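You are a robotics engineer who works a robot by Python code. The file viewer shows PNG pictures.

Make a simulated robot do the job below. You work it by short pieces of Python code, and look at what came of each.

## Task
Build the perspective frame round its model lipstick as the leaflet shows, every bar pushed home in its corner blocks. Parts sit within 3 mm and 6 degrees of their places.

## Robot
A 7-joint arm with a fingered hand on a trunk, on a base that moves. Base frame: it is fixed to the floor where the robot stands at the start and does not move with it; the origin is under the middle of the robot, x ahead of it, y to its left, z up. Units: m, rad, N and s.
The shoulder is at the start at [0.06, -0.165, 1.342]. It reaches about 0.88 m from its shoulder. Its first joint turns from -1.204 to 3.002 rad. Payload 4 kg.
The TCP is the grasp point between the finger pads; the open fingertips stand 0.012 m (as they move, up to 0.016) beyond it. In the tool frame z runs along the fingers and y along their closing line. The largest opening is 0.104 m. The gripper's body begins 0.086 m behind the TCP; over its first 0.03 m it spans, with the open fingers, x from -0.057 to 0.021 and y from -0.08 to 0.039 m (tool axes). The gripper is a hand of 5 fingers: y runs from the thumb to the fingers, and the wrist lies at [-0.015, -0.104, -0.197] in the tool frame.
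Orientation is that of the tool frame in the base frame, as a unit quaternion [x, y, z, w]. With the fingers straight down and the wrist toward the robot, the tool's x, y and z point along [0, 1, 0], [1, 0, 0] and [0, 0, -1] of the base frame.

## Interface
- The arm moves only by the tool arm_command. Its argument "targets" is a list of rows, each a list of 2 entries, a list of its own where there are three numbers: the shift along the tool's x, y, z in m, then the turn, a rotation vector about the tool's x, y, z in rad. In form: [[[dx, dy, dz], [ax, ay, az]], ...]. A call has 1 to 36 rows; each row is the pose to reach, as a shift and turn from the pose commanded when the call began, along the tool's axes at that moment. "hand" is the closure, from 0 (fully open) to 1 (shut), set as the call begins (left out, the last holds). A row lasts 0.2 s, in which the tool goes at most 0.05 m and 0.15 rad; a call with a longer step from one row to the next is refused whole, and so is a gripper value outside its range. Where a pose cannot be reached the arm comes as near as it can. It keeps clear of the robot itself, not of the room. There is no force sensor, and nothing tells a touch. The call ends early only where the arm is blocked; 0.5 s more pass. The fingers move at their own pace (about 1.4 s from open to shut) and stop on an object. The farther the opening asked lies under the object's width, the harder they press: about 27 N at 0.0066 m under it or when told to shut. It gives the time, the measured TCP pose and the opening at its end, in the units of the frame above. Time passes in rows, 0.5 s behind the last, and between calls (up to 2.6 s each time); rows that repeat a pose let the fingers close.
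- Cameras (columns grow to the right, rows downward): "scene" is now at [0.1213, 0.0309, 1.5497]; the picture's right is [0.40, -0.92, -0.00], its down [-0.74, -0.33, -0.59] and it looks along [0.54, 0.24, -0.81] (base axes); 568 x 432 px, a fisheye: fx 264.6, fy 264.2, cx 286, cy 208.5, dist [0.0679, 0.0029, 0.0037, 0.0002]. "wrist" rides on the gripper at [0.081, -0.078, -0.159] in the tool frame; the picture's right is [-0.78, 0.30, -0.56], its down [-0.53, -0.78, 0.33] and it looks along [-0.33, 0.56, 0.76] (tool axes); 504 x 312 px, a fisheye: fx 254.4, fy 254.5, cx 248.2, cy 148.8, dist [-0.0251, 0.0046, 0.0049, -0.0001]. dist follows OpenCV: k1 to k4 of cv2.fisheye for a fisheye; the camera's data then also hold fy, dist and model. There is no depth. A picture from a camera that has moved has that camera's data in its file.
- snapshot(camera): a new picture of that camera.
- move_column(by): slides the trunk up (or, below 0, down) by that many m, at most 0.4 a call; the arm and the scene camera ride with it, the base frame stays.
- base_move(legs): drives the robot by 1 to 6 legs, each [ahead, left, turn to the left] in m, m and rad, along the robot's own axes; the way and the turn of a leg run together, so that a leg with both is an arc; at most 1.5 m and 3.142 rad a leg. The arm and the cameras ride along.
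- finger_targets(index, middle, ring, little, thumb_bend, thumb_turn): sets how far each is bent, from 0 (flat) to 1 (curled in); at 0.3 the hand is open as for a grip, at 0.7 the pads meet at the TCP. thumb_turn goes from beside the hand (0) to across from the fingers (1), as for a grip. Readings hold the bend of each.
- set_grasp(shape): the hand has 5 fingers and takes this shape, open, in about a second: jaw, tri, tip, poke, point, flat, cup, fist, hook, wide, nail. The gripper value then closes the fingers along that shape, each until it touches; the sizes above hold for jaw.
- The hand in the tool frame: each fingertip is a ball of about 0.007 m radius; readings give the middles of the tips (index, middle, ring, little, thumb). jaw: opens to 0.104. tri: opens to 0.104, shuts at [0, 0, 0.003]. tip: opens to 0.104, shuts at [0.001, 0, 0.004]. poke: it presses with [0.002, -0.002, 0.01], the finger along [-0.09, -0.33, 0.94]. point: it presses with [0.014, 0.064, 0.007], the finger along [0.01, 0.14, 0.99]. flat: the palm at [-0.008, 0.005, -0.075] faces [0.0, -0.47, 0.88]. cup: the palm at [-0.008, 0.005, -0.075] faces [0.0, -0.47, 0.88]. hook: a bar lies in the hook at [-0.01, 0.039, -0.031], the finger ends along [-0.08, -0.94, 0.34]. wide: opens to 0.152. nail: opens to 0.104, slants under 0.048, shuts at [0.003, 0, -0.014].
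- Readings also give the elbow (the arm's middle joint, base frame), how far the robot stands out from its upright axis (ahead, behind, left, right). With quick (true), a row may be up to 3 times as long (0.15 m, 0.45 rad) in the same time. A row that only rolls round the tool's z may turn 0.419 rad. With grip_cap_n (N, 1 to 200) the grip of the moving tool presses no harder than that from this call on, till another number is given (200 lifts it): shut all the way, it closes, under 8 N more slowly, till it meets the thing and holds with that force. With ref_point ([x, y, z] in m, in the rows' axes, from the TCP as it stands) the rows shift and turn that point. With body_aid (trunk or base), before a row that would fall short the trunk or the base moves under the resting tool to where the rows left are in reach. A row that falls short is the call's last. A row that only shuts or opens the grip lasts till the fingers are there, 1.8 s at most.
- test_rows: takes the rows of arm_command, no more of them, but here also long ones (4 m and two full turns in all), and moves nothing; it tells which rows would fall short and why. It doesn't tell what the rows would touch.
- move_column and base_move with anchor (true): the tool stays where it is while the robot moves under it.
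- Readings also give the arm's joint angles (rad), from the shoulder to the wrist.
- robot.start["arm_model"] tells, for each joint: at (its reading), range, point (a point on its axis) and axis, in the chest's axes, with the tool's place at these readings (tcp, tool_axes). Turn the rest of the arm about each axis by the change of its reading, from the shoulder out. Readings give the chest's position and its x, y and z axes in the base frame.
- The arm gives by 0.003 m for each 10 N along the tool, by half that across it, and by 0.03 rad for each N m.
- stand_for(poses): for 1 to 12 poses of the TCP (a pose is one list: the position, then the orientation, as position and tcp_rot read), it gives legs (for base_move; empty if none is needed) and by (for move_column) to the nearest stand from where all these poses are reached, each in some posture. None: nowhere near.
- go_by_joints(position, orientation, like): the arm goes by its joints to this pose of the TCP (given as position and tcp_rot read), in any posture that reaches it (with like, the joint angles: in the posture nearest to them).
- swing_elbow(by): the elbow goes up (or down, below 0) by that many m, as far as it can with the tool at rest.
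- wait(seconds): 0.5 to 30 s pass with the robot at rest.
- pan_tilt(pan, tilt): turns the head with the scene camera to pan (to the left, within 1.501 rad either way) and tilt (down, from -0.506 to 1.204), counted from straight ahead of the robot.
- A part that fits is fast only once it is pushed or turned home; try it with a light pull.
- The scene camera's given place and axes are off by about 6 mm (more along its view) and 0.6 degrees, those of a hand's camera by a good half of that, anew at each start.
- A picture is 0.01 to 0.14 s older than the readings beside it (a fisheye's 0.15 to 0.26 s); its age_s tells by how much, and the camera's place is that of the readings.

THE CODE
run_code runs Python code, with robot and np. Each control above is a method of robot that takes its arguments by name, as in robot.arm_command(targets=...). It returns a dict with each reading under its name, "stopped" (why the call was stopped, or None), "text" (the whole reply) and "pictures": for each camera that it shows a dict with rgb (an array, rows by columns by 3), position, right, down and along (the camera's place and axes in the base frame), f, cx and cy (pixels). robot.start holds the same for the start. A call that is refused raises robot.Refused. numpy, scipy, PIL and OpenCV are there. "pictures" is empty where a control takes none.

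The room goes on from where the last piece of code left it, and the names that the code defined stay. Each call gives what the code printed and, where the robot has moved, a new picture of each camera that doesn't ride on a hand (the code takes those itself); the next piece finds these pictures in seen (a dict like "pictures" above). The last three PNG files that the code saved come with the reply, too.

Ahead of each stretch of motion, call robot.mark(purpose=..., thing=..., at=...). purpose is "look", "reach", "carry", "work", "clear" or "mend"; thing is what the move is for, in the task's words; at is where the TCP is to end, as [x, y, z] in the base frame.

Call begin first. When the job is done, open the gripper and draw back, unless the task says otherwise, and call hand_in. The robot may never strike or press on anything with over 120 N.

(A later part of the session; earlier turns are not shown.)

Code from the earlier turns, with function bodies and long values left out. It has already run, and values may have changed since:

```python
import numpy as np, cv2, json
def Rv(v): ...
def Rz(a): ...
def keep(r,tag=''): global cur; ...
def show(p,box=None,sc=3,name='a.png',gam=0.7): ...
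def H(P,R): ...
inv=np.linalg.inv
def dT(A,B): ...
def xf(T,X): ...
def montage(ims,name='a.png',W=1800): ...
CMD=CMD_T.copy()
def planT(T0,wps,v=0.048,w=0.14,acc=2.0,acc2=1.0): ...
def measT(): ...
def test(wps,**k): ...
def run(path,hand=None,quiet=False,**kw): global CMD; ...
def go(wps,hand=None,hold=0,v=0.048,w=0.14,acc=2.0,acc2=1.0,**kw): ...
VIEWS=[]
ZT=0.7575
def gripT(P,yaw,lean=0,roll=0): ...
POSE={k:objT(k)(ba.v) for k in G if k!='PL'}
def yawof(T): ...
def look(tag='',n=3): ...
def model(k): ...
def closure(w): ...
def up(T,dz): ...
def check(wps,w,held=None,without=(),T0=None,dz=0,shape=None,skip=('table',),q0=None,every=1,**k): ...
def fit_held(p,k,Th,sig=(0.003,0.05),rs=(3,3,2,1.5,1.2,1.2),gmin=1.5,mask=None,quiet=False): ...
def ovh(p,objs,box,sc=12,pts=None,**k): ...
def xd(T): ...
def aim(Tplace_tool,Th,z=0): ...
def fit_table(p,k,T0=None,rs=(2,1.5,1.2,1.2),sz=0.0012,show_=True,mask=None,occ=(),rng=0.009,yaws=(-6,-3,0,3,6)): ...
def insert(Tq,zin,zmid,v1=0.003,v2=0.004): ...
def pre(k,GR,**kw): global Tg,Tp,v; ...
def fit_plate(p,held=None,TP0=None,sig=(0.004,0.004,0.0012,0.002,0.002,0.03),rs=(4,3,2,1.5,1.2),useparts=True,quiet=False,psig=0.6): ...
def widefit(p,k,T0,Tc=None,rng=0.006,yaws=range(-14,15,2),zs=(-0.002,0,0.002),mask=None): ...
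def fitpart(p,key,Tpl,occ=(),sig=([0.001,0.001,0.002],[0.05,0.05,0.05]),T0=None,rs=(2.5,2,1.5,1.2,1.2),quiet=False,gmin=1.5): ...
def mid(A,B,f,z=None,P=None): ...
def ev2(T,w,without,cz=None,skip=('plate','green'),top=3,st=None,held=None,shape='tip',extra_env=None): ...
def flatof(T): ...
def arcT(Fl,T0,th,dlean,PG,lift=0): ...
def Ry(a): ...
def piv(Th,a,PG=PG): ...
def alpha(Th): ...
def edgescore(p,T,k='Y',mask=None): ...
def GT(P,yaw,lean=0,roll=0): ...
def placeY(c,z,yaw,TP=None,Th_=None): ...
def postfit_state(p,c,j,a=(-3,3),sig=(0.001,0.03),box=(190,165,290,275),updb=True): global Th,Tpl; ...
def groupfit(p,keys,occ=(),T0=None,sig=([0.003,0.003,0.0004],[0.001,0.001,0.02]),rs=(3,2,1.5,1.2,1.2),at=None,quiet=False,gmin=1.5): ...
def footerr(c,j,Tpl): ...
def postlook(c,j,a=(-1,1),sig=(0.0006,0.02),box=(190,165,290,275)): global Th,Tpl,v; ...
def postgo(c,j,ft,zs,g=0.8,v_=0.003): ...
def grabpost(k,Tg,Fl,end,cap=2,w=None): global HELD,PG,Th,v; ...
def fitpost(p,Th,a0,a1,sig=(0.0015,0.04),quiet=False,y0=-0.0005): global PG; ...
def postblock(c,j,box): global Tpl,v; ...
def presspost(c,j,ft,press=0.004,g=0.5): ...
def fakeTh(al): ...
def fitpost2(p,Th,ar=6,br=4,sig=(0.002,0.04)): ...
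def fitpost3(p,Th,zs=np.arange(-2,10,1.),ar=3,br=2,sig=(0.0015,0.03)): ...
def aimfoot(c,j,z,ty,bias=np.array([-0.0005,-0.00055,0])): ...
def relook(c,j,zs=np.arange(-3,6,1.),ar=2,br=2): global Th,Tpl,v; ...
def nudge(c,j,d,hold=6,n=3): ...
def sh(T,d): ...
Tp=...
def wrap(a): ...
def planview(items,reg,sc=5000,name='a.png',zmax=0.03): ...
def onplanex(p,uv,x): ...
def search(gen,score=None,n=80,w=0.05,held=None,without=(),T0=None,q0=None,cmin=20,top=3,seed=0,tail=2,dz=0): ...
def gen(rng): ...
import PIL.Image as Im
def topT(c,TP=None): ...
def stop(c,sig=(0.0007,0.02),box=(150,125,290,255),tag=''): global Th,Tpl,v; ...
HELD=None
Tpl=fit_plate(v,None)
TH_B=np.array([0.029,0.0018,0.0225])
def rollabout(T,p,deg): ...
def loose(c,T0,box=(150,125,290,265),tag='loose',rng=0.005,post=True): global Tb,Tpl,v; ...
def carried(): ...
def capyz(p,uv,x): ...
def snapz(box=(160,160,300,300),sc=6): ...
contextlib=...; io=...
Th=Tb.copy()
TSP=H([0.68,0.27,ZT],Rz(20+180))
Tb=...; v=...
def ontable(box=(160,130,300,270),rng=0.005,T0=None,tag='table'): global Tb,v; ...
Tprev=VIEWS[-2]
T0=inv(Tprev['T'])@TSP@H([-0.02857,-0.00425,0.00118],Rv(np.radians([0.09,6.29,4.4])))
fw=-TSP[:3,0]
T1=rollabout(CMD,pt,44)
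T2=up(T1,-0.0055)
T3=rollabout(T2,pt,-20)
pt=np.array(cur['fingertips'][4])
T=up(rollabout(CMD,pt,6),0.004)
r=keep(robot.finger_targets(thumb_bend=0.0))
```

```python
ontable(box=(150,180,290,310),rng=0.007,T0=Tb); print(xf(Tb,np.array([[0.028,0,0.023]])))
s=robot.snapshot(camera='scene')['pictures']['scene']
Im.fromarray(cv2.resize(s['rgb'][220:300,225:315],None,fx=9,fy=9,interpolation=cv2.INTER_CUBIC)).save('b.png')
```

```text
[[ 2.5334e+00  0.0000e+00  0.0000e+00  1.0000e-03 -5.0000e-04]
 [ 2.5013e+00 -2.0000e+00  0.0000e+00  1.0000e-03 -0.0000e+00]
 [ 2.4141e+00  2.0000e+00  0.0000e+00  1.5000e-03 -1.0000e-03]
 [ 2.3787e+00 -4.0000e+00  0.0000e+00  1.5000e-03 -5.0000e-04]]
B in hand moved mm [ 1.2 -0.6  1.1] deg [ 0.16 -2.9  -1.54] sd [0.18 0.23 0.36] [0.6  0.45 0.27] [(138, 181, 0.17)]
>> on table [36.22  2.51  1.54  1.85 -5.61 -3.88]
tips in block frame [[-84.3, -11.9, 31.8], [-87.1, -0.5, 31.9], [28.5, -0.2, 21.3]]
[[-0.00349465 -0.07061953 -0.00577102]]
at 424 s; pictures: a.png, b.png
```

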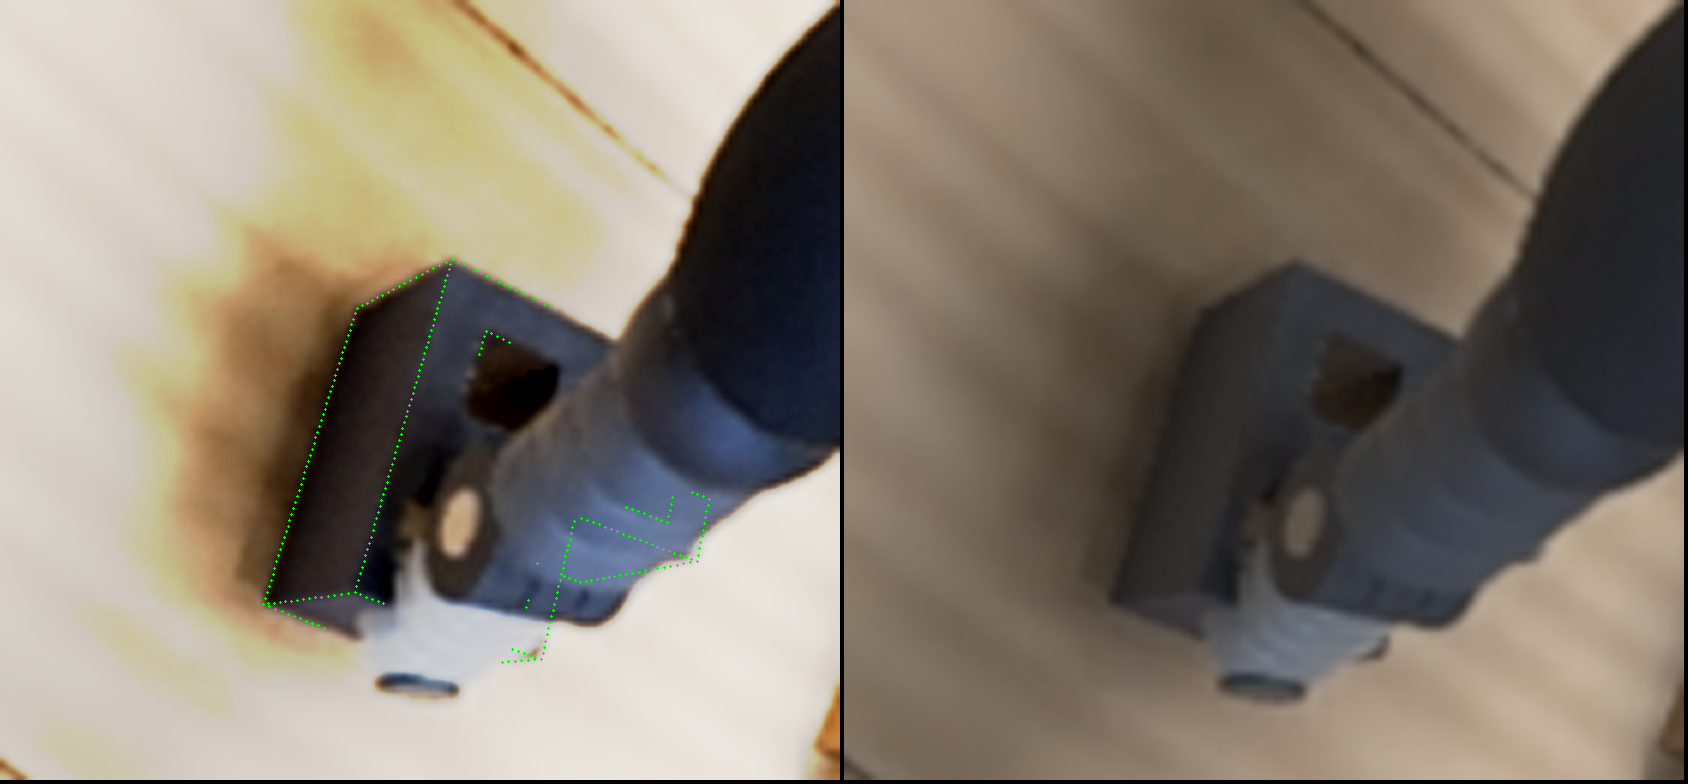

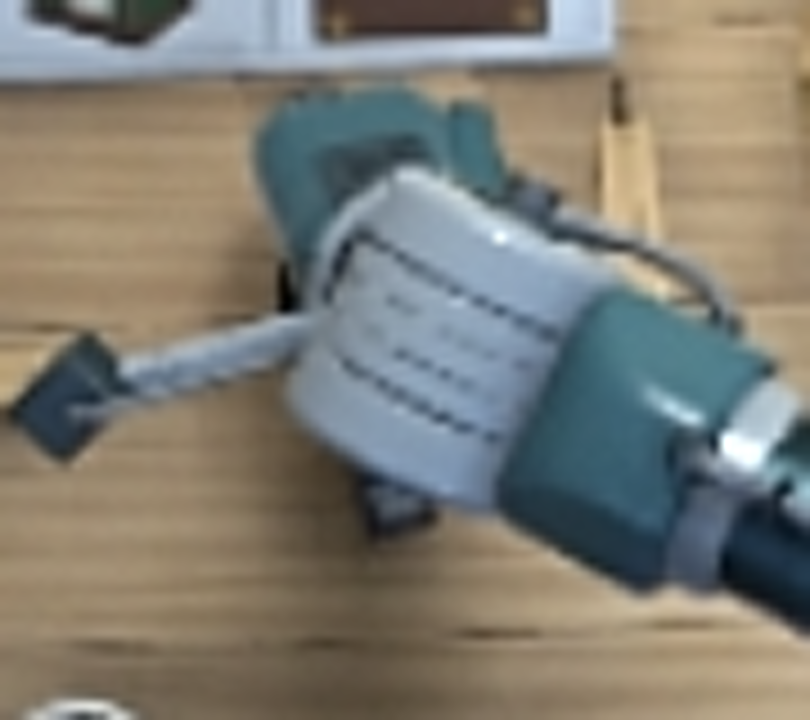

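```python
pt=np.array(cur['fingertips'][4]); a=capyz(v,np.array((226.3,267)),pt[0]+0.009); dd=pt[1:]-a; print('shaft',np.degrees(np.arctan2(dd[0],dd[1])))
fw=CMD[:3,1].copy(); fw[2]=0; fw/=np.linalg.norm(fw)
def tipw(T=None): return xf(measT() if T is None else T,np.array(cur['fingertips'][4])[None])[0]
def rollnow(T=None): T=measT() if T is None else T; return -np.degrees(np.arcsin(T[2,1]))
def pose_tip(T,roll,h,df):
    T2=rollabout(T,pt,roll-rollnow(T)); T2[:3,3]+=fw*df; T2[2,3]+=ZT+h-xf(T2,pt[None])[0,2]; return T2
P1=pose_tip(CMD,-42,0.022,0.040); Pm=up(mid(CMD,P1,0.4),0); Pm=pose_tip(CMD,-20,0.028,0.02); P2=pose_tip(P1,-42,0.0145,-0.007)
ok=test([Pm,P1,P2]); check([Pm,P1,P2],0.1,shape='tri')
if ok:
    Trel=Tb.copy()
    go([Pm,P1,(P2,0.003)],w=0.12,acc=0.7,acc2=0.5,hold=1); print(cur['bend'],cur['fingertips'][4],'h',(tipw()[2]-ZT)*1e3,'roll',rollnow())
def strut(dbs=(-5,0,5,10,15,20,25),box=(150,180,290,310)):
    global v,Tb
    v=look('strut',n=5); res=[]; T0=carried()
    for db in dbs:
        T=T0@H(TH_B,Rv(np.radians([0,db,0])))@H(-TH_B,np.eye(3))
        with contextlib.redirect_stdout(io.StringIO()):
            try:
                T=widefit(v,'B',T,rng=0.005,yaws=range(-6,7,3),zs=(-0.003,0,0.003)); T=fit_held(v,'B',T,gmin=1.0,sig=(0.003,0.08)); res.append((edgescore(v,T,'B'),T))
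            except Exception: pass
    res.sort(key=lambda r:-r[0])
    for s,T in res[:3]: print(round(s,2),xd(inv(TSP)@v['T']@T).round(1).tolist(),'thumb',(xf(inv(T),np.array(cur['fingertips']))*1000).round(1)[4].tolist())
    Tb=res[0][1]; montage([ovh(v,[(Tb,*model('B'))],box,6),show(v,box,6,None,0.7)],'a.png')
strut()
```

```text
shaft -31.062782911280653
8 rows: ok
0:52 wp2/curled | 1:56 wp2/curled | 2:60 CO/tip | 3:65 CO/tip | 4:71 wp2/curled | 5:71 wp2/curled | 6:69 wp2/curled | 7:67 wp2/curled | joint margin 0.56 [-0.4   0.18 -0.05  1.76 -1.42 -0.57  1.7 ]
t 427.0 P [0.7053, 0.2768, 0.8174] yaw 15.5 z [ 0.63   0.198 -0.751] w 0.0991 q [-0.405, 0.199, -0.066, 1.773, -1.374, -0.586, 1.677] elb [0.3111, -0.0314, 0.9854] chest z 1.2994  
   meas-cmd mm [-3.5  0.   0.4] deg [0.12 0.76 0.2 ]
[0.43, 0.42, 0.95, 0.96, 0.19, 0.98] [-0.0062, -0.0706, -0.004] h 15.934629821745204 roll -41.30158834404156
2.83 [-5.5, 10.3, 23.2, 7.2, 44.8, -9.0] thumb [30.8, -0.0, 20.1]
2.82 [-5.4, 10.2, 23.5, 7.2, 45.4, -8.8] thumb [30.8, -0.0, 20.2]
2.81 [-5.9, 10.1, 23.3, 3.4, 45.9, -6.6] thumb [30.8, -1.6, 20.8]
at 427 s; pictures: scene, a.png
```

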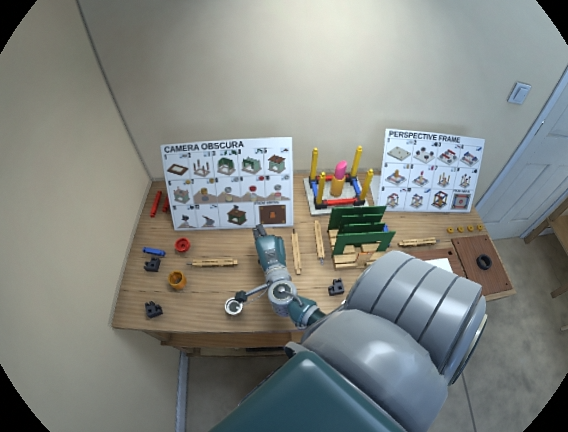

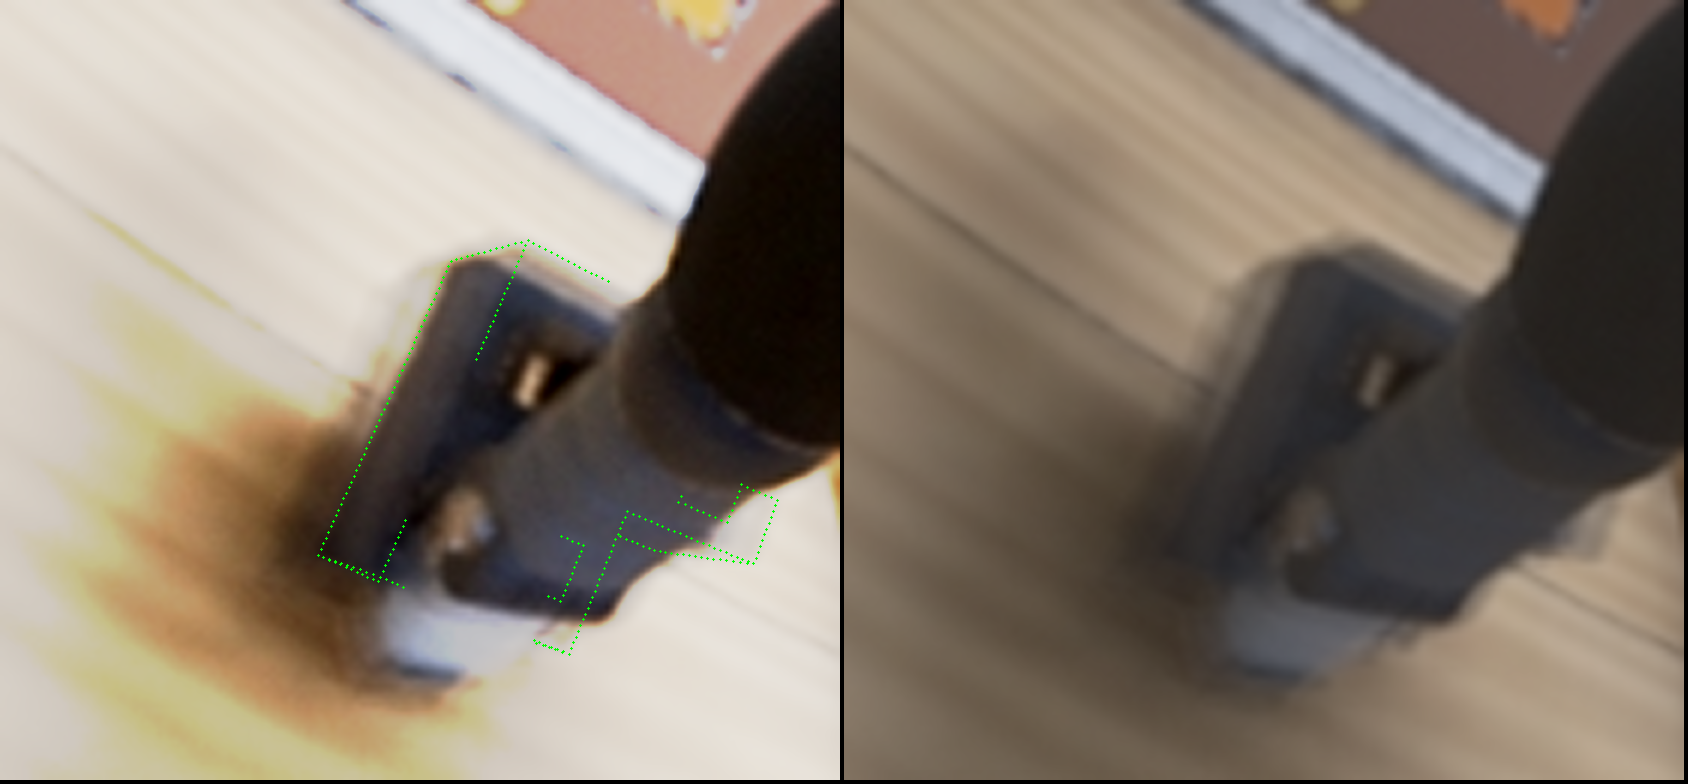

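```python
pt=np.array([-0.005,-0.071,-0.004])
P3=pose_tip(CMD,-24,0.012,-0.010)
go([(P3,0.005)],w=0.07,acc=0.5,acc2=0.5,hold=1); print(cur['bend'],cur['fingertips'][4],'h',(tipw()[2]-ZT)*1e3,'roll',rollnow())
b=snapz((150,180,290,310),6); Im.fromarray(b).save('b.png')
strut()
```

```text
t 431.8 P [0.7067, 0.2766, 0.7963] yaw 15.9 z [ 0.382  0.124 -0.916] w 0.1031 q [-0.332, 0.347, -0.129, 1.843, -0.658, -0.771, 1.182] elb [0.3637, -0.0468, 0.9883] chest z 1.2996  
   meas-cmd mm [-3.1 -0.7  1.3] deg [0.03 0.35 0.02]
[0.43, 0.42, 0.95, 0.96, 0.0, 0.97] [0.0052, -0.0766, -0.0059] h 13.24885793984032 roll -23.673104079664142
4.07 [8.1, 7.5, 23.6, 7.9, 47.0, -17.4] thumb [34.9, -2.3, 21.9]
2.49 [6.0, 1.8, 23.1, 9.5, 44.4, -11.9] thumb [35.6, 0.0, 21.1]
2.47 [0.9, 4.2, 17.0, 8.5, 42.2, -2.2] thumb [35.3, -8.1, 28.0]
at 432 s; pictures: scene, b.png, a.png
```

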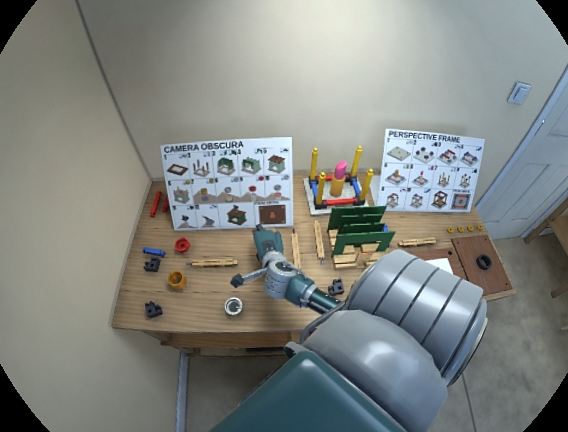

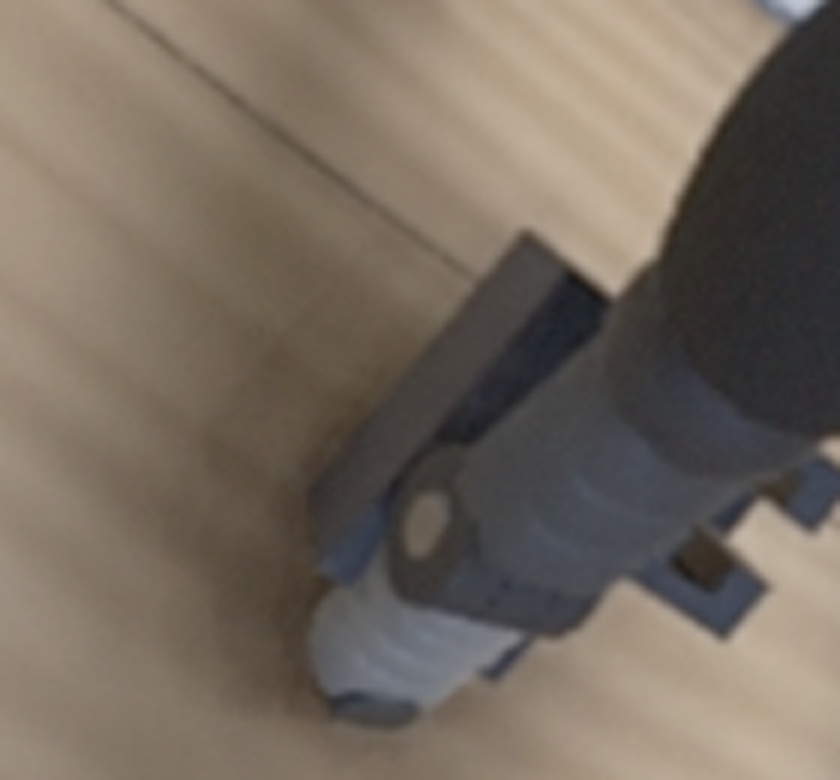

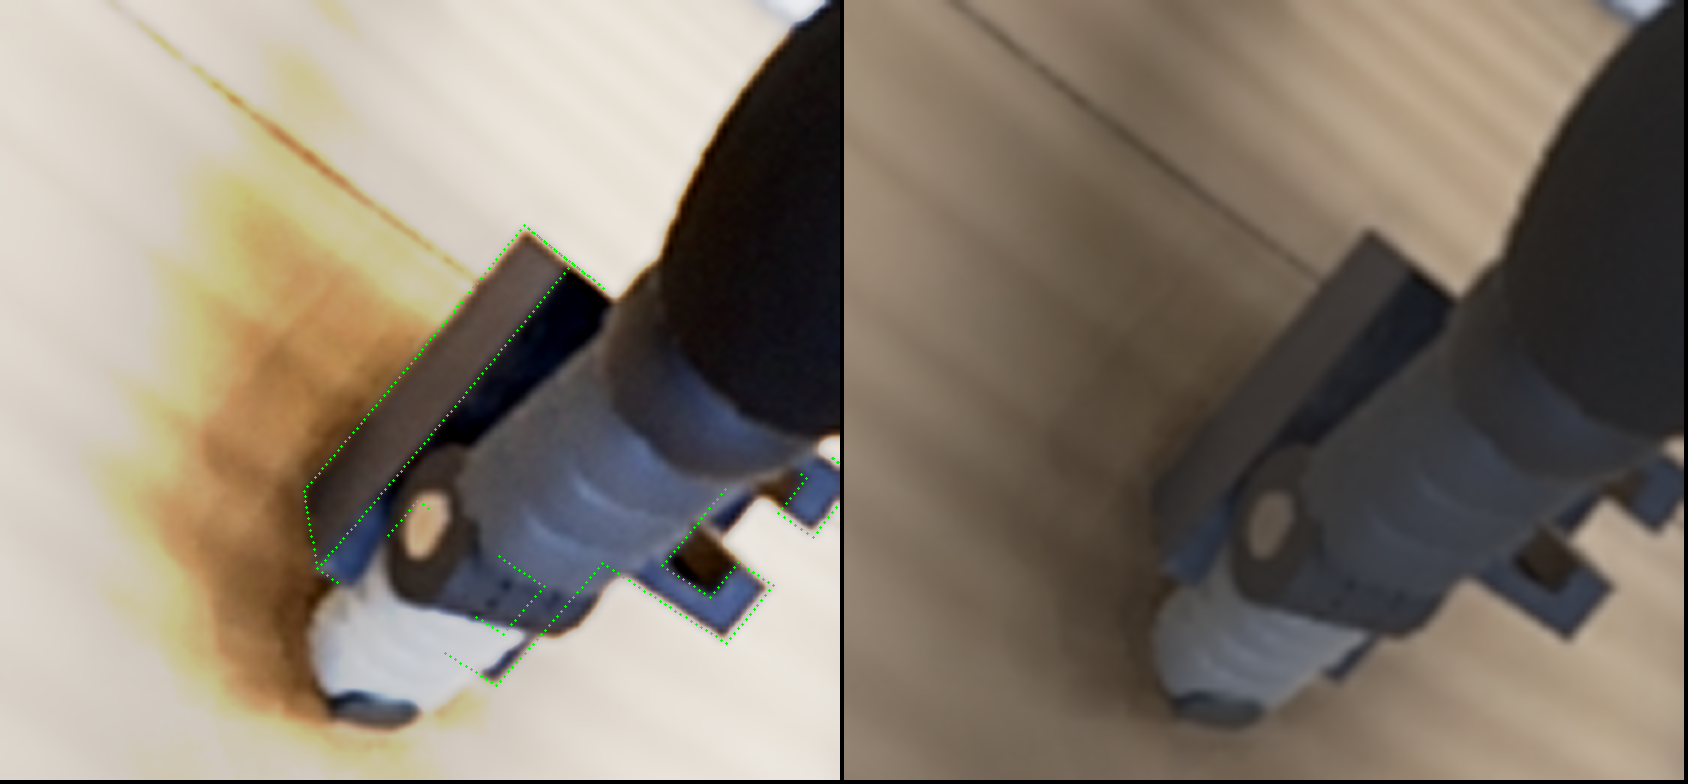

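```python
pt=np.array(cur['fingertips'][4])
P4=pose_tip(CMD,-7,0.0105,-0.007)
go([(P4,0.005)],w=0.07,acc=0.5,acc2=0.5,hold=1); print(cur['bend'],cur['fingertips'][4],'h',(tipw()[2]-ZT)*1e3,'roll',rollnow())
b=snapz((130,150,330,312),5); Im.fromarray(b).save('b.png')
```

```text
t 433.9 P [0.7056, 0.2769, 0.7714] yaw 15.9 z [ 0.112  0.043 -0.993] w 0.1046 q [-0.213, 0.459, -0.175, 1.806, -0.204, -0.981, 0.972] elb [0.4203, -0.0462, 0.9965] chest z 1.2987  
   meas-cmd mm [-1.6  0.1 -0.3] deg [-0.08  0.1  -0.17]
[0.42, 0.42, 0.95, 0.96, 0.02, 0.98] [-0.0058, -0.0764, -0.007] h 11.373149154739416 roll -6.877894393496589
at 434 s; pictures: scene, b.png
```

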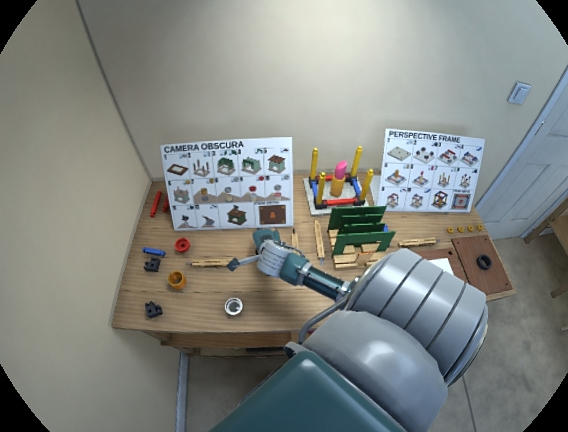

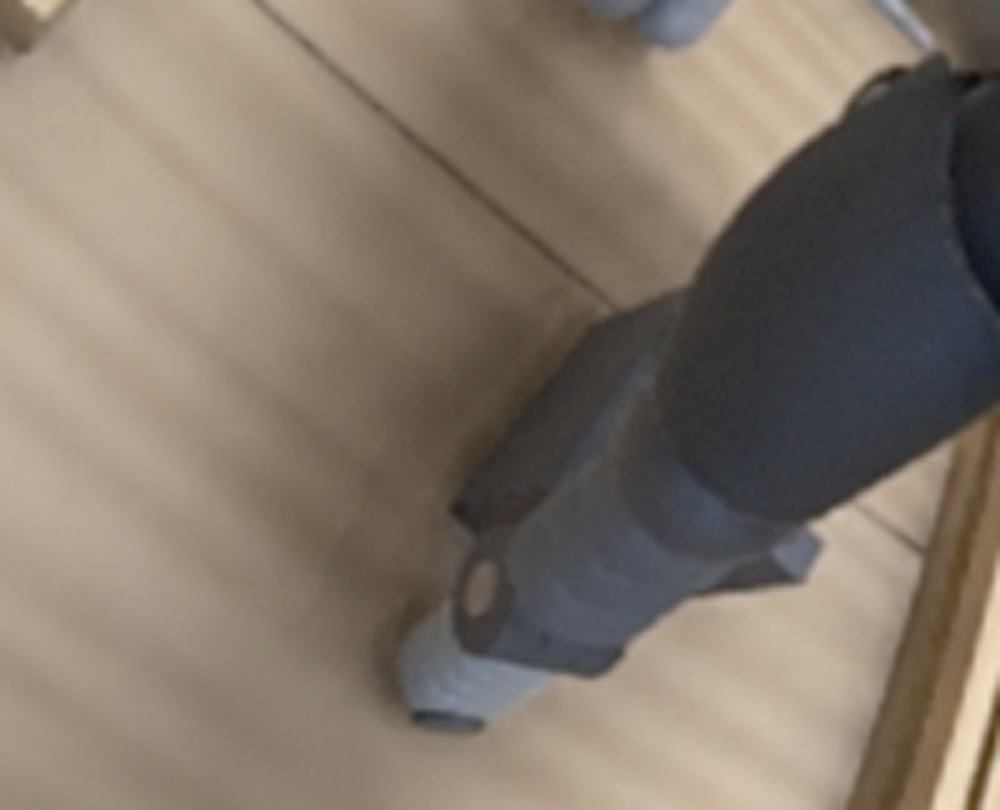

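```python
v=look('freed',n=5); res=[]
for dx in (-0.015,-0.005,0.005):
  for dy in (0,0.012):
    T0=inv(v['T'])@TSP@H([dx,dy,0],Rz(-20))
    with contextlib.redirect_stdout(io.StringIO()):
        try:
            T=widefit(v,'B',T0,rng=0.008,yaws=range(-15,16,3),zs=(0,)); T=fit_held(v,'B',T,gmin=1.0,sig=([0.002,0.002,0.0008],0.02)); res.append((edgescore(v,T,'B'),T))
        except Exception: pass
res.sort(key=lambda r:-r[0])
for s,T in res[:4]: print(round(s,2),xd(inv(TSP)@v['T']@T).round(1).tolist(),'thumb',(xf(inv(T),np.array(cur['fingertips']))*1000).round(1)[4].tolist())
Tb=res[0][1]; box=(170,180,310,310); montage([ovh(v,[(Tb,*model('B'))],box,6),show(v,box,6,None,0.7)],'a.png')
```

```text
3.3 [3.2, 19.7, 0.0, -0.4, 0.1, -20.7] thumb [51.5, 1.2, 10.5]
3.24 [3.6, 19.2, 0.2, -0.8, -0.2, -19.8] thumb [50.9, 0.7, 10.1]
1.68 [8.6, 5.8, -0.7, -0.4, -2.5, -21.0] thumb [41.9, 12.6, 9.4]
1.52 [4.7, 0.4, -0.8, -0.1, -1.6, -7.9] thumb [46.6, 8.7, 10.1]
at 434 s; pictures: a.png
```

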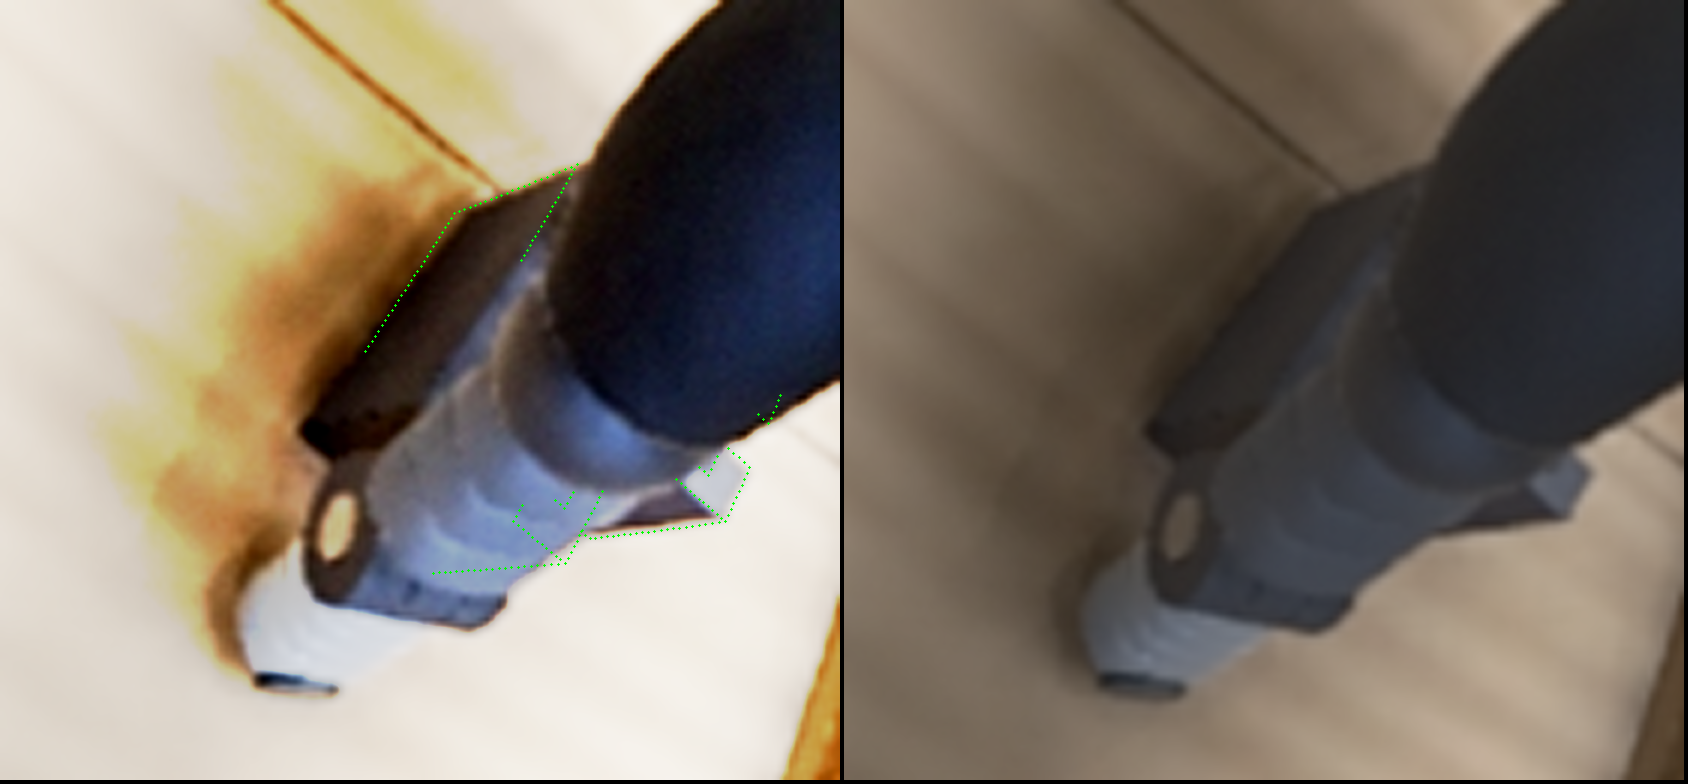

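```python
POSE['B7']=v['T']@Tb; POSE['B7']=H([POSE['B7'][0,3],POSE['B7'][1,3],ZT],Rz(np.degrees(np.arctan2(POSE['B7'][1,0],POSE['B7'][0,0])))); print(xd(POSE['B7']))
GR=gripT([0.009,0.0075,0.0195],180); Tg=POSE['B7']@GR; print(xd(Tg),yawof(Tg))
robot.mark(purpose='reach',thing='first top corner block',at=Tg[:3,3].tolist())
T1=up(mid(CMD,Tg,0.4,P=CMD[:3,3]),0.030); T2=up(Tg,0.030)
print(ev2(Tg,0.056,('B7',),shape='tri'))
if test([T1,T2]):
    run(planT(CMD,[T1],acc=0.5,acc2=0.5),quiet=True)
    go([T2],hand=closure(0.056),v=0.015,w=0.06,acc=1,acc2=1,hold=2); print(cur['shape'],cur['fingertips'])
    Tg=pre('B7',GR)
```

```text
[683.76 250.4  757.77   0.     0.   179.34]
[674.67 243.   777.27 128.01 126.54   0.  ] -0.6638728918113663
('yaw 0 err 0/0 marg 0.61', [-0.2, 0.6, -0.3, 1.9, -0.1, -1.3, 1.4], [(9, 'table', 'tip'), (21, 'wp2', 'curled'), (83, 'CO', 'finger')])
6 rows: ok
t 436.4 P [0.6711, 0.2425, 0.8068] yaw -0.5 z [ 0.003 -0.    -1.   ] w 0.0555 q [-0.257, 0.38, -0.093, 1.995, -0.218, -1.342, 1.058] elb [0.3877, -0.041, 0.9884] chest z 1.2988  
   meas-cmd mm [-3.6 -0.5 -0.5] deg [-0.   -0.16  0.18]
tri [[0.0094, 0.0356, 0.0041], [-0.0091, 0.0347, 0.0047], [-0.0251, -0.0073, -0.0555], [-0.0369, -0.0078, -0.0621], [0.0007, -0.0364, 0.0032]]
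B7 moved [ 0.3 -1.1 -0.2  0.1  0.  -4.7] sd [0.19 0.2  0.41] [(247, 263, 0.15)]
to go [  3.    0.1 -29.9   0.1   0.2  -4.8]
at 436 s; pictures: scene, a.png, b.png
```

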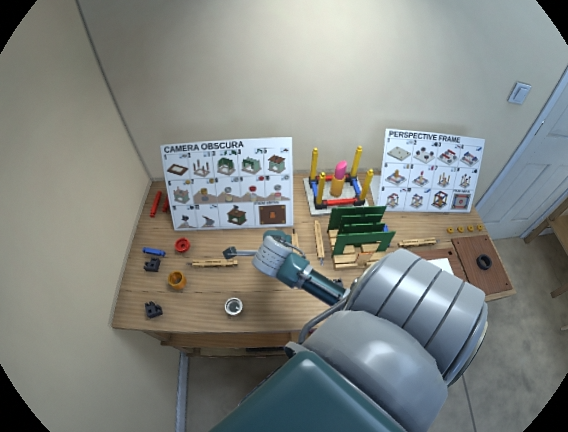

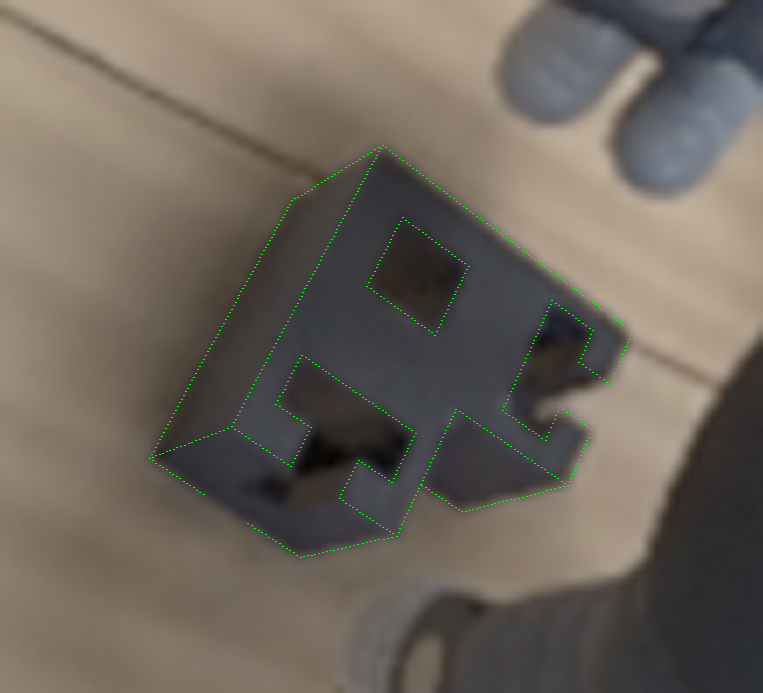

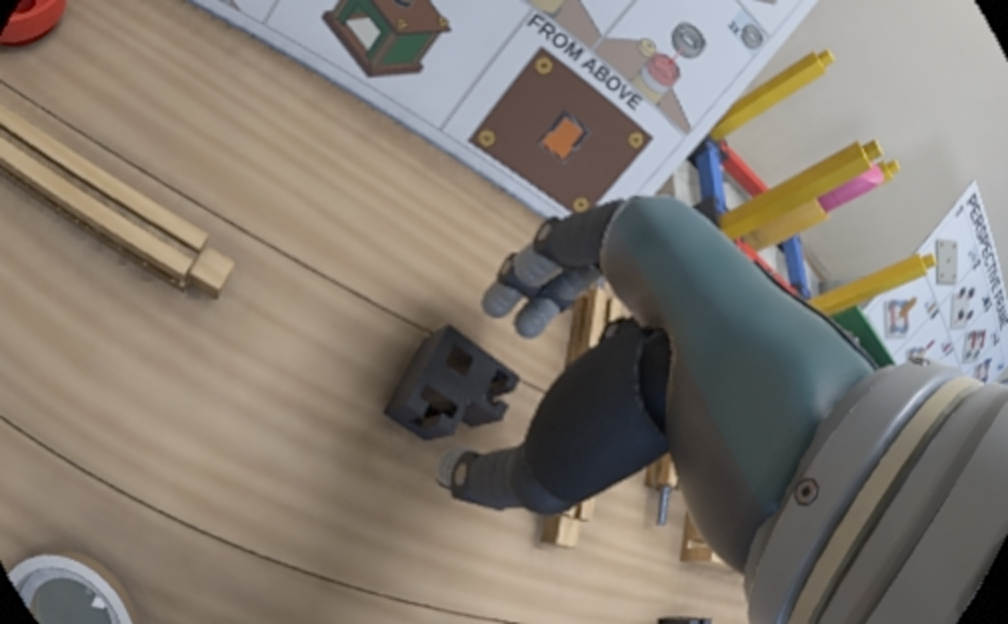

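```python
def grabB(k,Tg,GR,cap=14,dz=0.016,side=None):
    global v,Th,HELD
    wp=[(up(Tg,dz),0.012),(Tg,0.012)]
    if not test(wp): raise Exception('reach')
    go(wp,acc=1,acc2=1,hold=0)
    e=dT(measT(),CMD)
    T0=inv(measT())@(VIEWS[-1]['T']@Tp)
    tips=(xf(inv(T0),np.array(cur['fingertips']))*1000).round(1)[[0,1,4]]; print('tips before closing',tips.tolist())
    if e[2]>2.2: print('hand held up'); return None
    if side is not None and abs(tips[2][side])<5: print('thumb at the slot'); return None
    run([CMD]*3,hand=1.0,grip_cap_n=cap); print(cur['fingertips'])
    v=look('grip '+k,n=5); T=fit_table(v,k,T0=H(np.r_[(v['T']@inv(GR))[:2,3],ZT],(VIEWS[-2]['T']@Tp)[:3,:3]),rng=0.004,yaws=(-4,-2,0,2,4),sz=0.0006)
    print('grip vs plan',xd(T@GR),'tips',(xf(inv(T),np.array(cur['fingertips']))*1000).round(1)[[0,1,4]].tolist()); Th=T; HELD=k; POSE.pop(k); return Th
grabB('B7',Tg,GR,side=1)
```

```text
6 rows: ok
t 437.9 P [0.6752, 0.2434, 0.7755] yaw -5.4 z [ 0.  0. -1.] w 0.0555 q [-0.23, 0.325, -0.094, 1.885, -0.286, -1.309, 1.129] elb [0.3802, -0.0209, 0.9808] chest z 1.2988  
   meas-cmd mm [-2.5  0.3 -1.9] deg [-0.06 -0.16  0.08]
tips before closing [[-27.3, -2.6, 13.9], [-26.4, 15.9, 13.3], [44.7, 6.0, 14.8]]
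t 439.8 P [0.6752, 0.2435, 0.7756] yaw -5.4 z [ 0.  0. -1.] w 0.0363 q [-0.23, 0.325, -0.094, 1.887, -0.286, -1.309, 1.129] elb [0.3802, -0.0209, 0.9808] chest z 1.2988  
   meas-cmd mm [-2.5  0.4 -1.8] deg [-0.06 -0.16  0.08]
[[0.0083, 0.0253, 0.0034], [-0.008, 0.0257, 0.0037], [-0.0256, -0.0074, -0.063], [-0.0355, -0.008, -0.0673], [-0.0003, -0.026, 0.003]]
B7 moved [ 0.5 -0.2 -0.1  0.   0.   1. ] sd [0.21 0.22 0.37] [(237, 264, 0.22)]
grip vs plan [-0.38  0.65 -1.34  0.01  0.06 -1.15] tips [[-15.8, -0.7, 14.8], [-15.9, 15.6, 14.5], [35.6, 6.9, 15.2]]
at 440 s; pictures: scene, a.png
```

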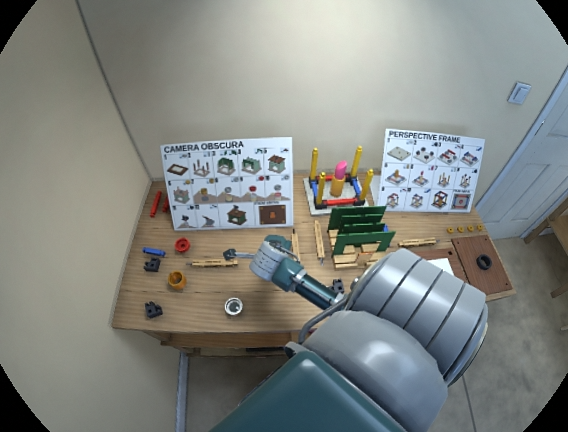

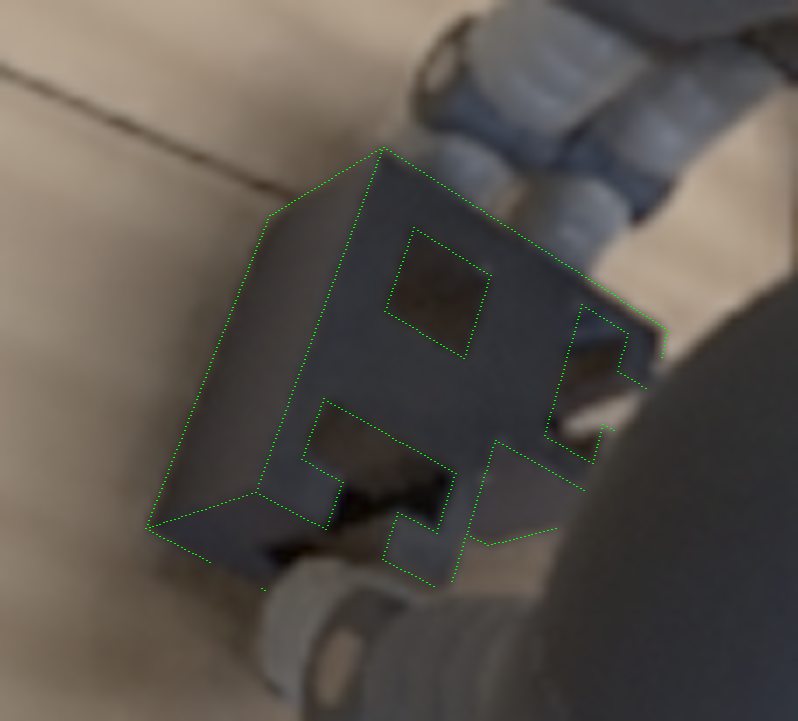

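```python
hov=topT('FL')@H([0,0,0.020],np.eye(3))@inv(Th); A=CMD.copy()
wp=[up(A,0.03),mid(A,hov,0.3,P=[0.71,0.20,0.91]),mid(A,hov,0.7,P=[0.80,0.11,0.98]),mid(A,hov,0.95,P=[0.94,0.10,0.985]),(up(hov,0.007),0.03),(hov,0.006)]
ok=test(wp); check(wp,0.04,held=('B',Th))
robot.mark(purpose='carry',thing='first top corner block to the far-left post',at=(topT('FL')@inv(Th))[:3,3].tolist())
if ok:
    go(wp,hold=1); print(cur['fingertips']); e=stop('FL',sig=(0.001,0.03),box=(130,115,290,265))
    fitpart(v,'BFL',Tpl,[(Th,model('B')[1])])
```

```text
16 rows: ok
0:24 wp2/curled | 1:39 wp2/held | 2:55 wp2/held | 3:86 wp2/held | 4:82 green/curled | 5:78 green/curled | 6:71 green/held | 7:51 YNLb/tip | 8:28 YNLb/held | 9:22 YNLb/held | 10:31 YNLb/tip | 11:29 YFLb/tip | 12:16 YFLb/held | 13:11 YFLb/held | 14:8 YFLb/held | 15:7 YFLb/held | joint margin 0.32 [ 0.32  0.97  0.09  1.21  0.65 -1.13  0.36]
t 443.8 P [0.9979, 0.097, 0.9679] yaw 6.6 z [-0.001 -0.004 -1.   ] w 0.0362 q [0.328, 0.906, 0.171, 1.236, 0.578, -1.18, 0.305] elb [0.5964, -0.0404, 1.1104] chest z 1.3003  
   meas-cmd mm [-1.6  0.5 -0.8] deg [-0.19  0.09  0.26]
[[0.0083, 0.0253, 0.0034], [-0.009, 0.0257, 0.0046], [-0.0253, -0.0041, -0.066], [-0.0373, -0.0051, -0.0698], [-0.0003, -0.026, 0.003]]
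B in hand moved mm [-0.1  0.4 -0.6] deg [ 0.62 -0.92 -0.69] sd [0.2  0.18 0.32] [0.25 0.26 0.17] [(249, 269, 0.17)]
plate moved mm [-0.3 -0.1  0.8] deg [0.11 0.1  0.4 ] sd [0.07 0.1  0.26] tex 167 0.12 [(126, 141, 0.17), (90, 112, 0.27), (33, 55, 0.27), (104, 112, 0.35), (44, 44, 0.31), (72, 73, 0.15), (75, 76, 0.37), (122, 123, 0.22), (46, 99, 0.52), (96, 102, 0.26), (86, 87, 0.32), None, (93, 95, 0.19)]
YFL vs BUILT [-0.02  0.19  0.03 -0.23  0.18  1.78] sd [0.12 0.15 0.19] [0.15 0.12 0.96] [(106, 113, 0.19)]
>> block in its place frame [ 1.16 -0.16 17.65  0.89 -0.98 -0.89]  by arm [ 1.71 -0.13 18.47]  post top [-0.45  0.19  0.13]
BFL vs BUILT [-0.11 -0.11  0.61 -0.07  2.65  1.35] sd [0.37 0.31 1.24] [0.7  0.65 0.38] [(101, 112, 0.26)]
at 444 s; pictures: scene, a.png
```

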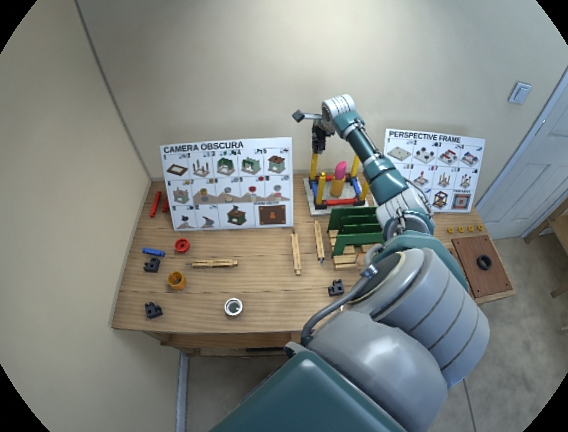

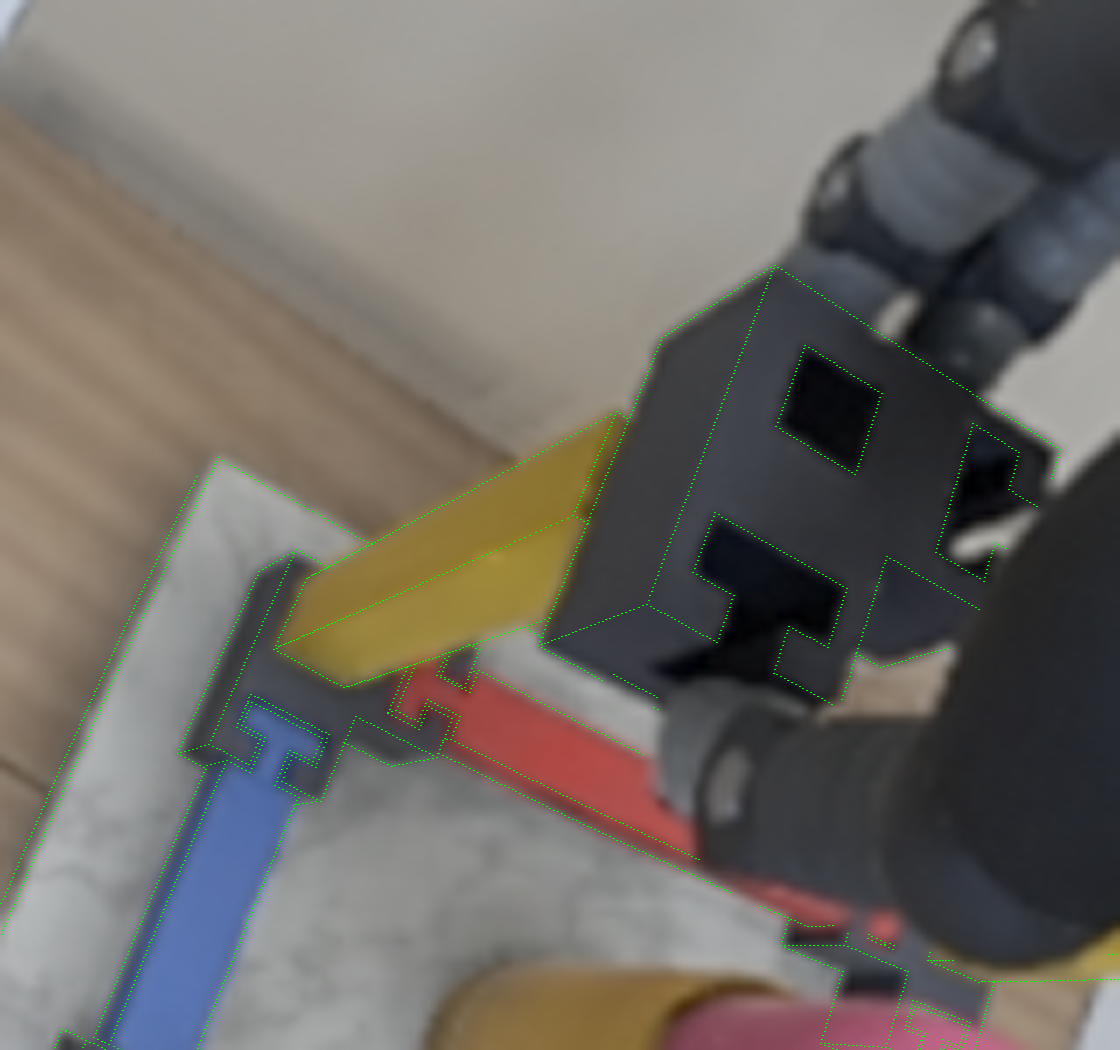

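```python
p=VIEWS[149]
with contextlib.redirect_stdout(io.StringIO()):
    Th_=fit_held(p,'B',inv(gripT([0.006,0.001,0.0254],180)),gmin=1.0,sig=(0.002,0.04)); Tp_=fit_plate(p,('B',Th_))
fitpart(p,'BFL',Tp_,[(Th_,model('B')[1])])
montage([show(p,(145,185,225,250),10,None,0.6),show(v,(145,185,225,250),10,None,0.6)],'a.png')
```

```text
BFL vs BUILT [-0.11  0.26 -0.26 -0.52  1.52  0.84] sd [0.39 0.34 1.29] [0.72 0.66 0.39] [(95, 109, 0.3)]
at 444 s; pictures: a.png
```

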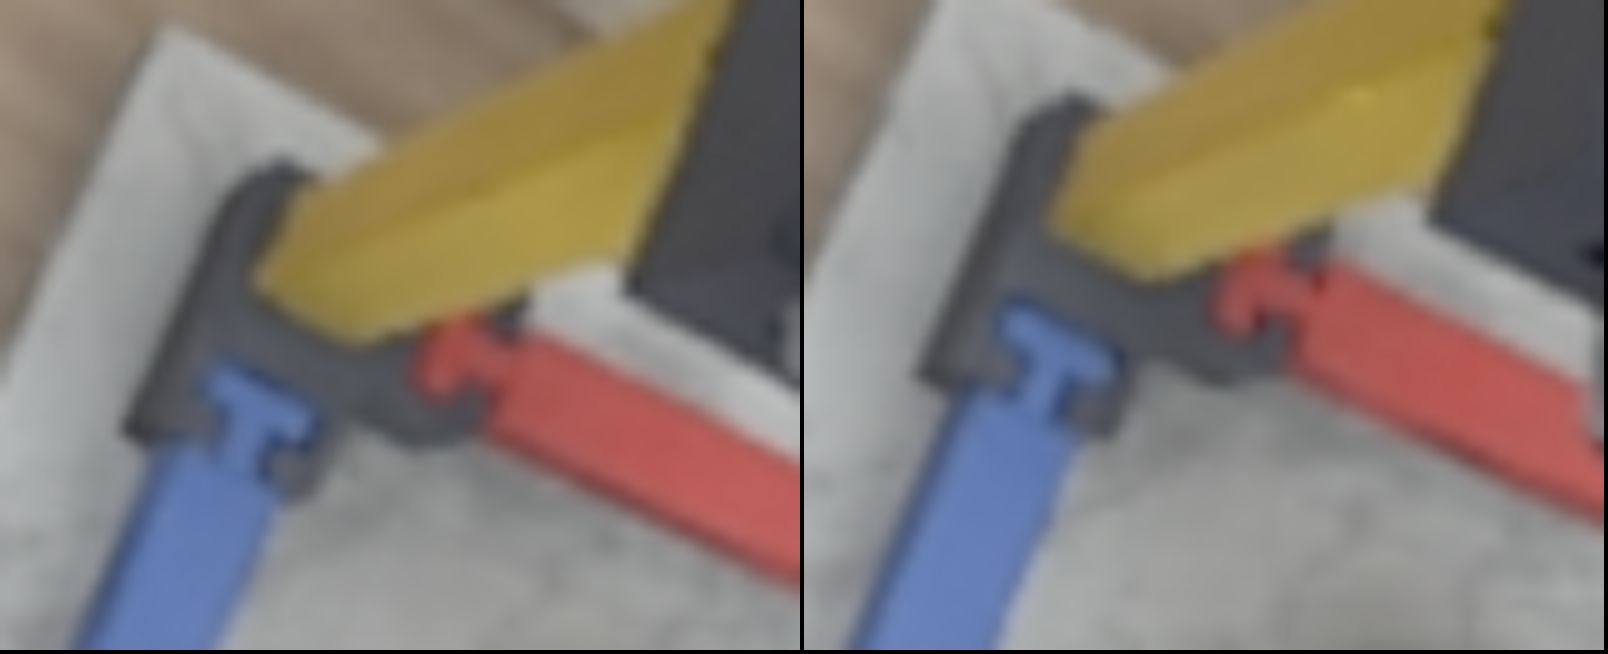

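```python
def puttop(c,off=(0,0),z1=0.0145,box=(130,115,290,265)):
    global e
    O=H([off[0]/1e3,off[1]/1e3,0],np.eye(3))
    go([aim(topT(c,Tpl)@O,Th,z1)],v=0.003,w=0.02,acc=0.5,acc2=0.5,hold=1); e=stop(c,box=box)
    if max(abs(e[0]-off[0]),abs(e[1]-off[1]))>1.5 or e[2]<12.8: print('not yet'); return False
    robot.mark(purpose='work',thing='press the corner block onto the post at '+c,at=aim(topT(c,Tpl),Th,0)[:3,3].tolist())
    Tq=topT(c,Tpl)@O@H([0.3*(e[0]-off[0])/1e3,0.3*(e[1]-off[1])/1e3,0],np.eye(3))
    insert(Tq,min(0.0135,e[2]/1e3-0.001),0.008,v1=0.002,v2=0.003); e=stop(c,box=box)
    return e[2]<10.5
print(puttop('FL',(-0.3,0.3)))
```

```text
t 445.1 P [1.0002, 0.0967, 0.9654] yaw 7.1 z [ 0.011  0.009 -1.   ] w 0.0361 q [0.312, 0.902, 0.185, 1.232, 0.592, -1.152, 0.291] elb [0.594, -0.0419, 1.1076] chest z 1.3003  
   meas-cmd mm [-0.7  0.9  0.1] deg [-0.43  0.25 -0.23]
B in hand moved mm [-0.  -0.3 -0.1] deg [ 0.22  0.14 -1.52] sd [0.21 0.17 0.3 ] [0.25 0.26 0.17] [(260, 273, 0.2)]
plate moved mm [0.6 0.3 0.1] deg [0.04 0.06 0.14] sd [0.07 0.1  0.26] tex 172 0.09 [(124, 139, 0.15), (97, 114, 0.44), (38, 65, 0.35), (108, 114, 0.29), (22, 22, 0.28), (80, 81, 0.18), (55, 60, 0.36), (125, 125, 0.22), (38, 95, 0.48), (93, 97, 0.29), (100, 104, 0.26), None, (78, 84, 0.15)]
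YFL vs BUILT [-0.01  0.29  0.05 -0.36  0.21  1.71] sd [0.13 0.17 0.19] [0.19 0.13 1.1 ] [(108, 110, 0.2)]
>> block in its place frame [-0.13  0.45 15.42  0.39 -0.07 -1.73]  by arm [-0.78  0.11 15.55]  post top [-0.69  0.22  0.15]
t 446.4 P [0.9999, 0.096, 0.9568] yaw 9.0 z [ 0.011  0.025 -1.   ] w 0.0361 q [0.298, 0.899, 0.197, 1.213, 0.63, -1.119, 0.241] elb [0.5928, -0.0391, 1.1074] chest z 1.3003  
   meas-cmd mm [-1.4  0.4 -1. ] deg [0.05 0.24 0.  ]
B in hand moved mm [-0.   0.3 -0.1] deg [-0.12  0.08  1.  ] sd [0.19 0.16 0.3 ] [0.25 0.25 0.17] [(261, 269, 0.16)]
plate moved mm [ 0.3  0.7 -1.7] deg [0.1  0.07 0.07] sd [0.07 0.1  0.27] tex 172 0.11 [(122, 136, 0.14), (99, 118, 0.43), (36, 71, 0.26), (108, 113, 0.29), (7, 7, 0.42), (90, 91, 0.14), (48, 48, 0.31), (129, 130, 0.22), (30, 87, 0.49), (87, 93, 0.31), (132, 134, 0.24), None, (77, 81, 0.22)]
YFL vs BUILT [-0.06  0.04  0.    0.11 -0.    1.85] sd [0.18 0.25 0.2 ] [0.31 0.23 0.98] [(96, 98, 0.17)]
>> block in its place frame [-0.01  0.07  9.13 -0.56  0.17  1.33]  by arm [-0.39 -0.46  7.46]  post top [ 0.09 -0.06  0.1 ]
True
at 446 s; pictures: scene, a.png
```

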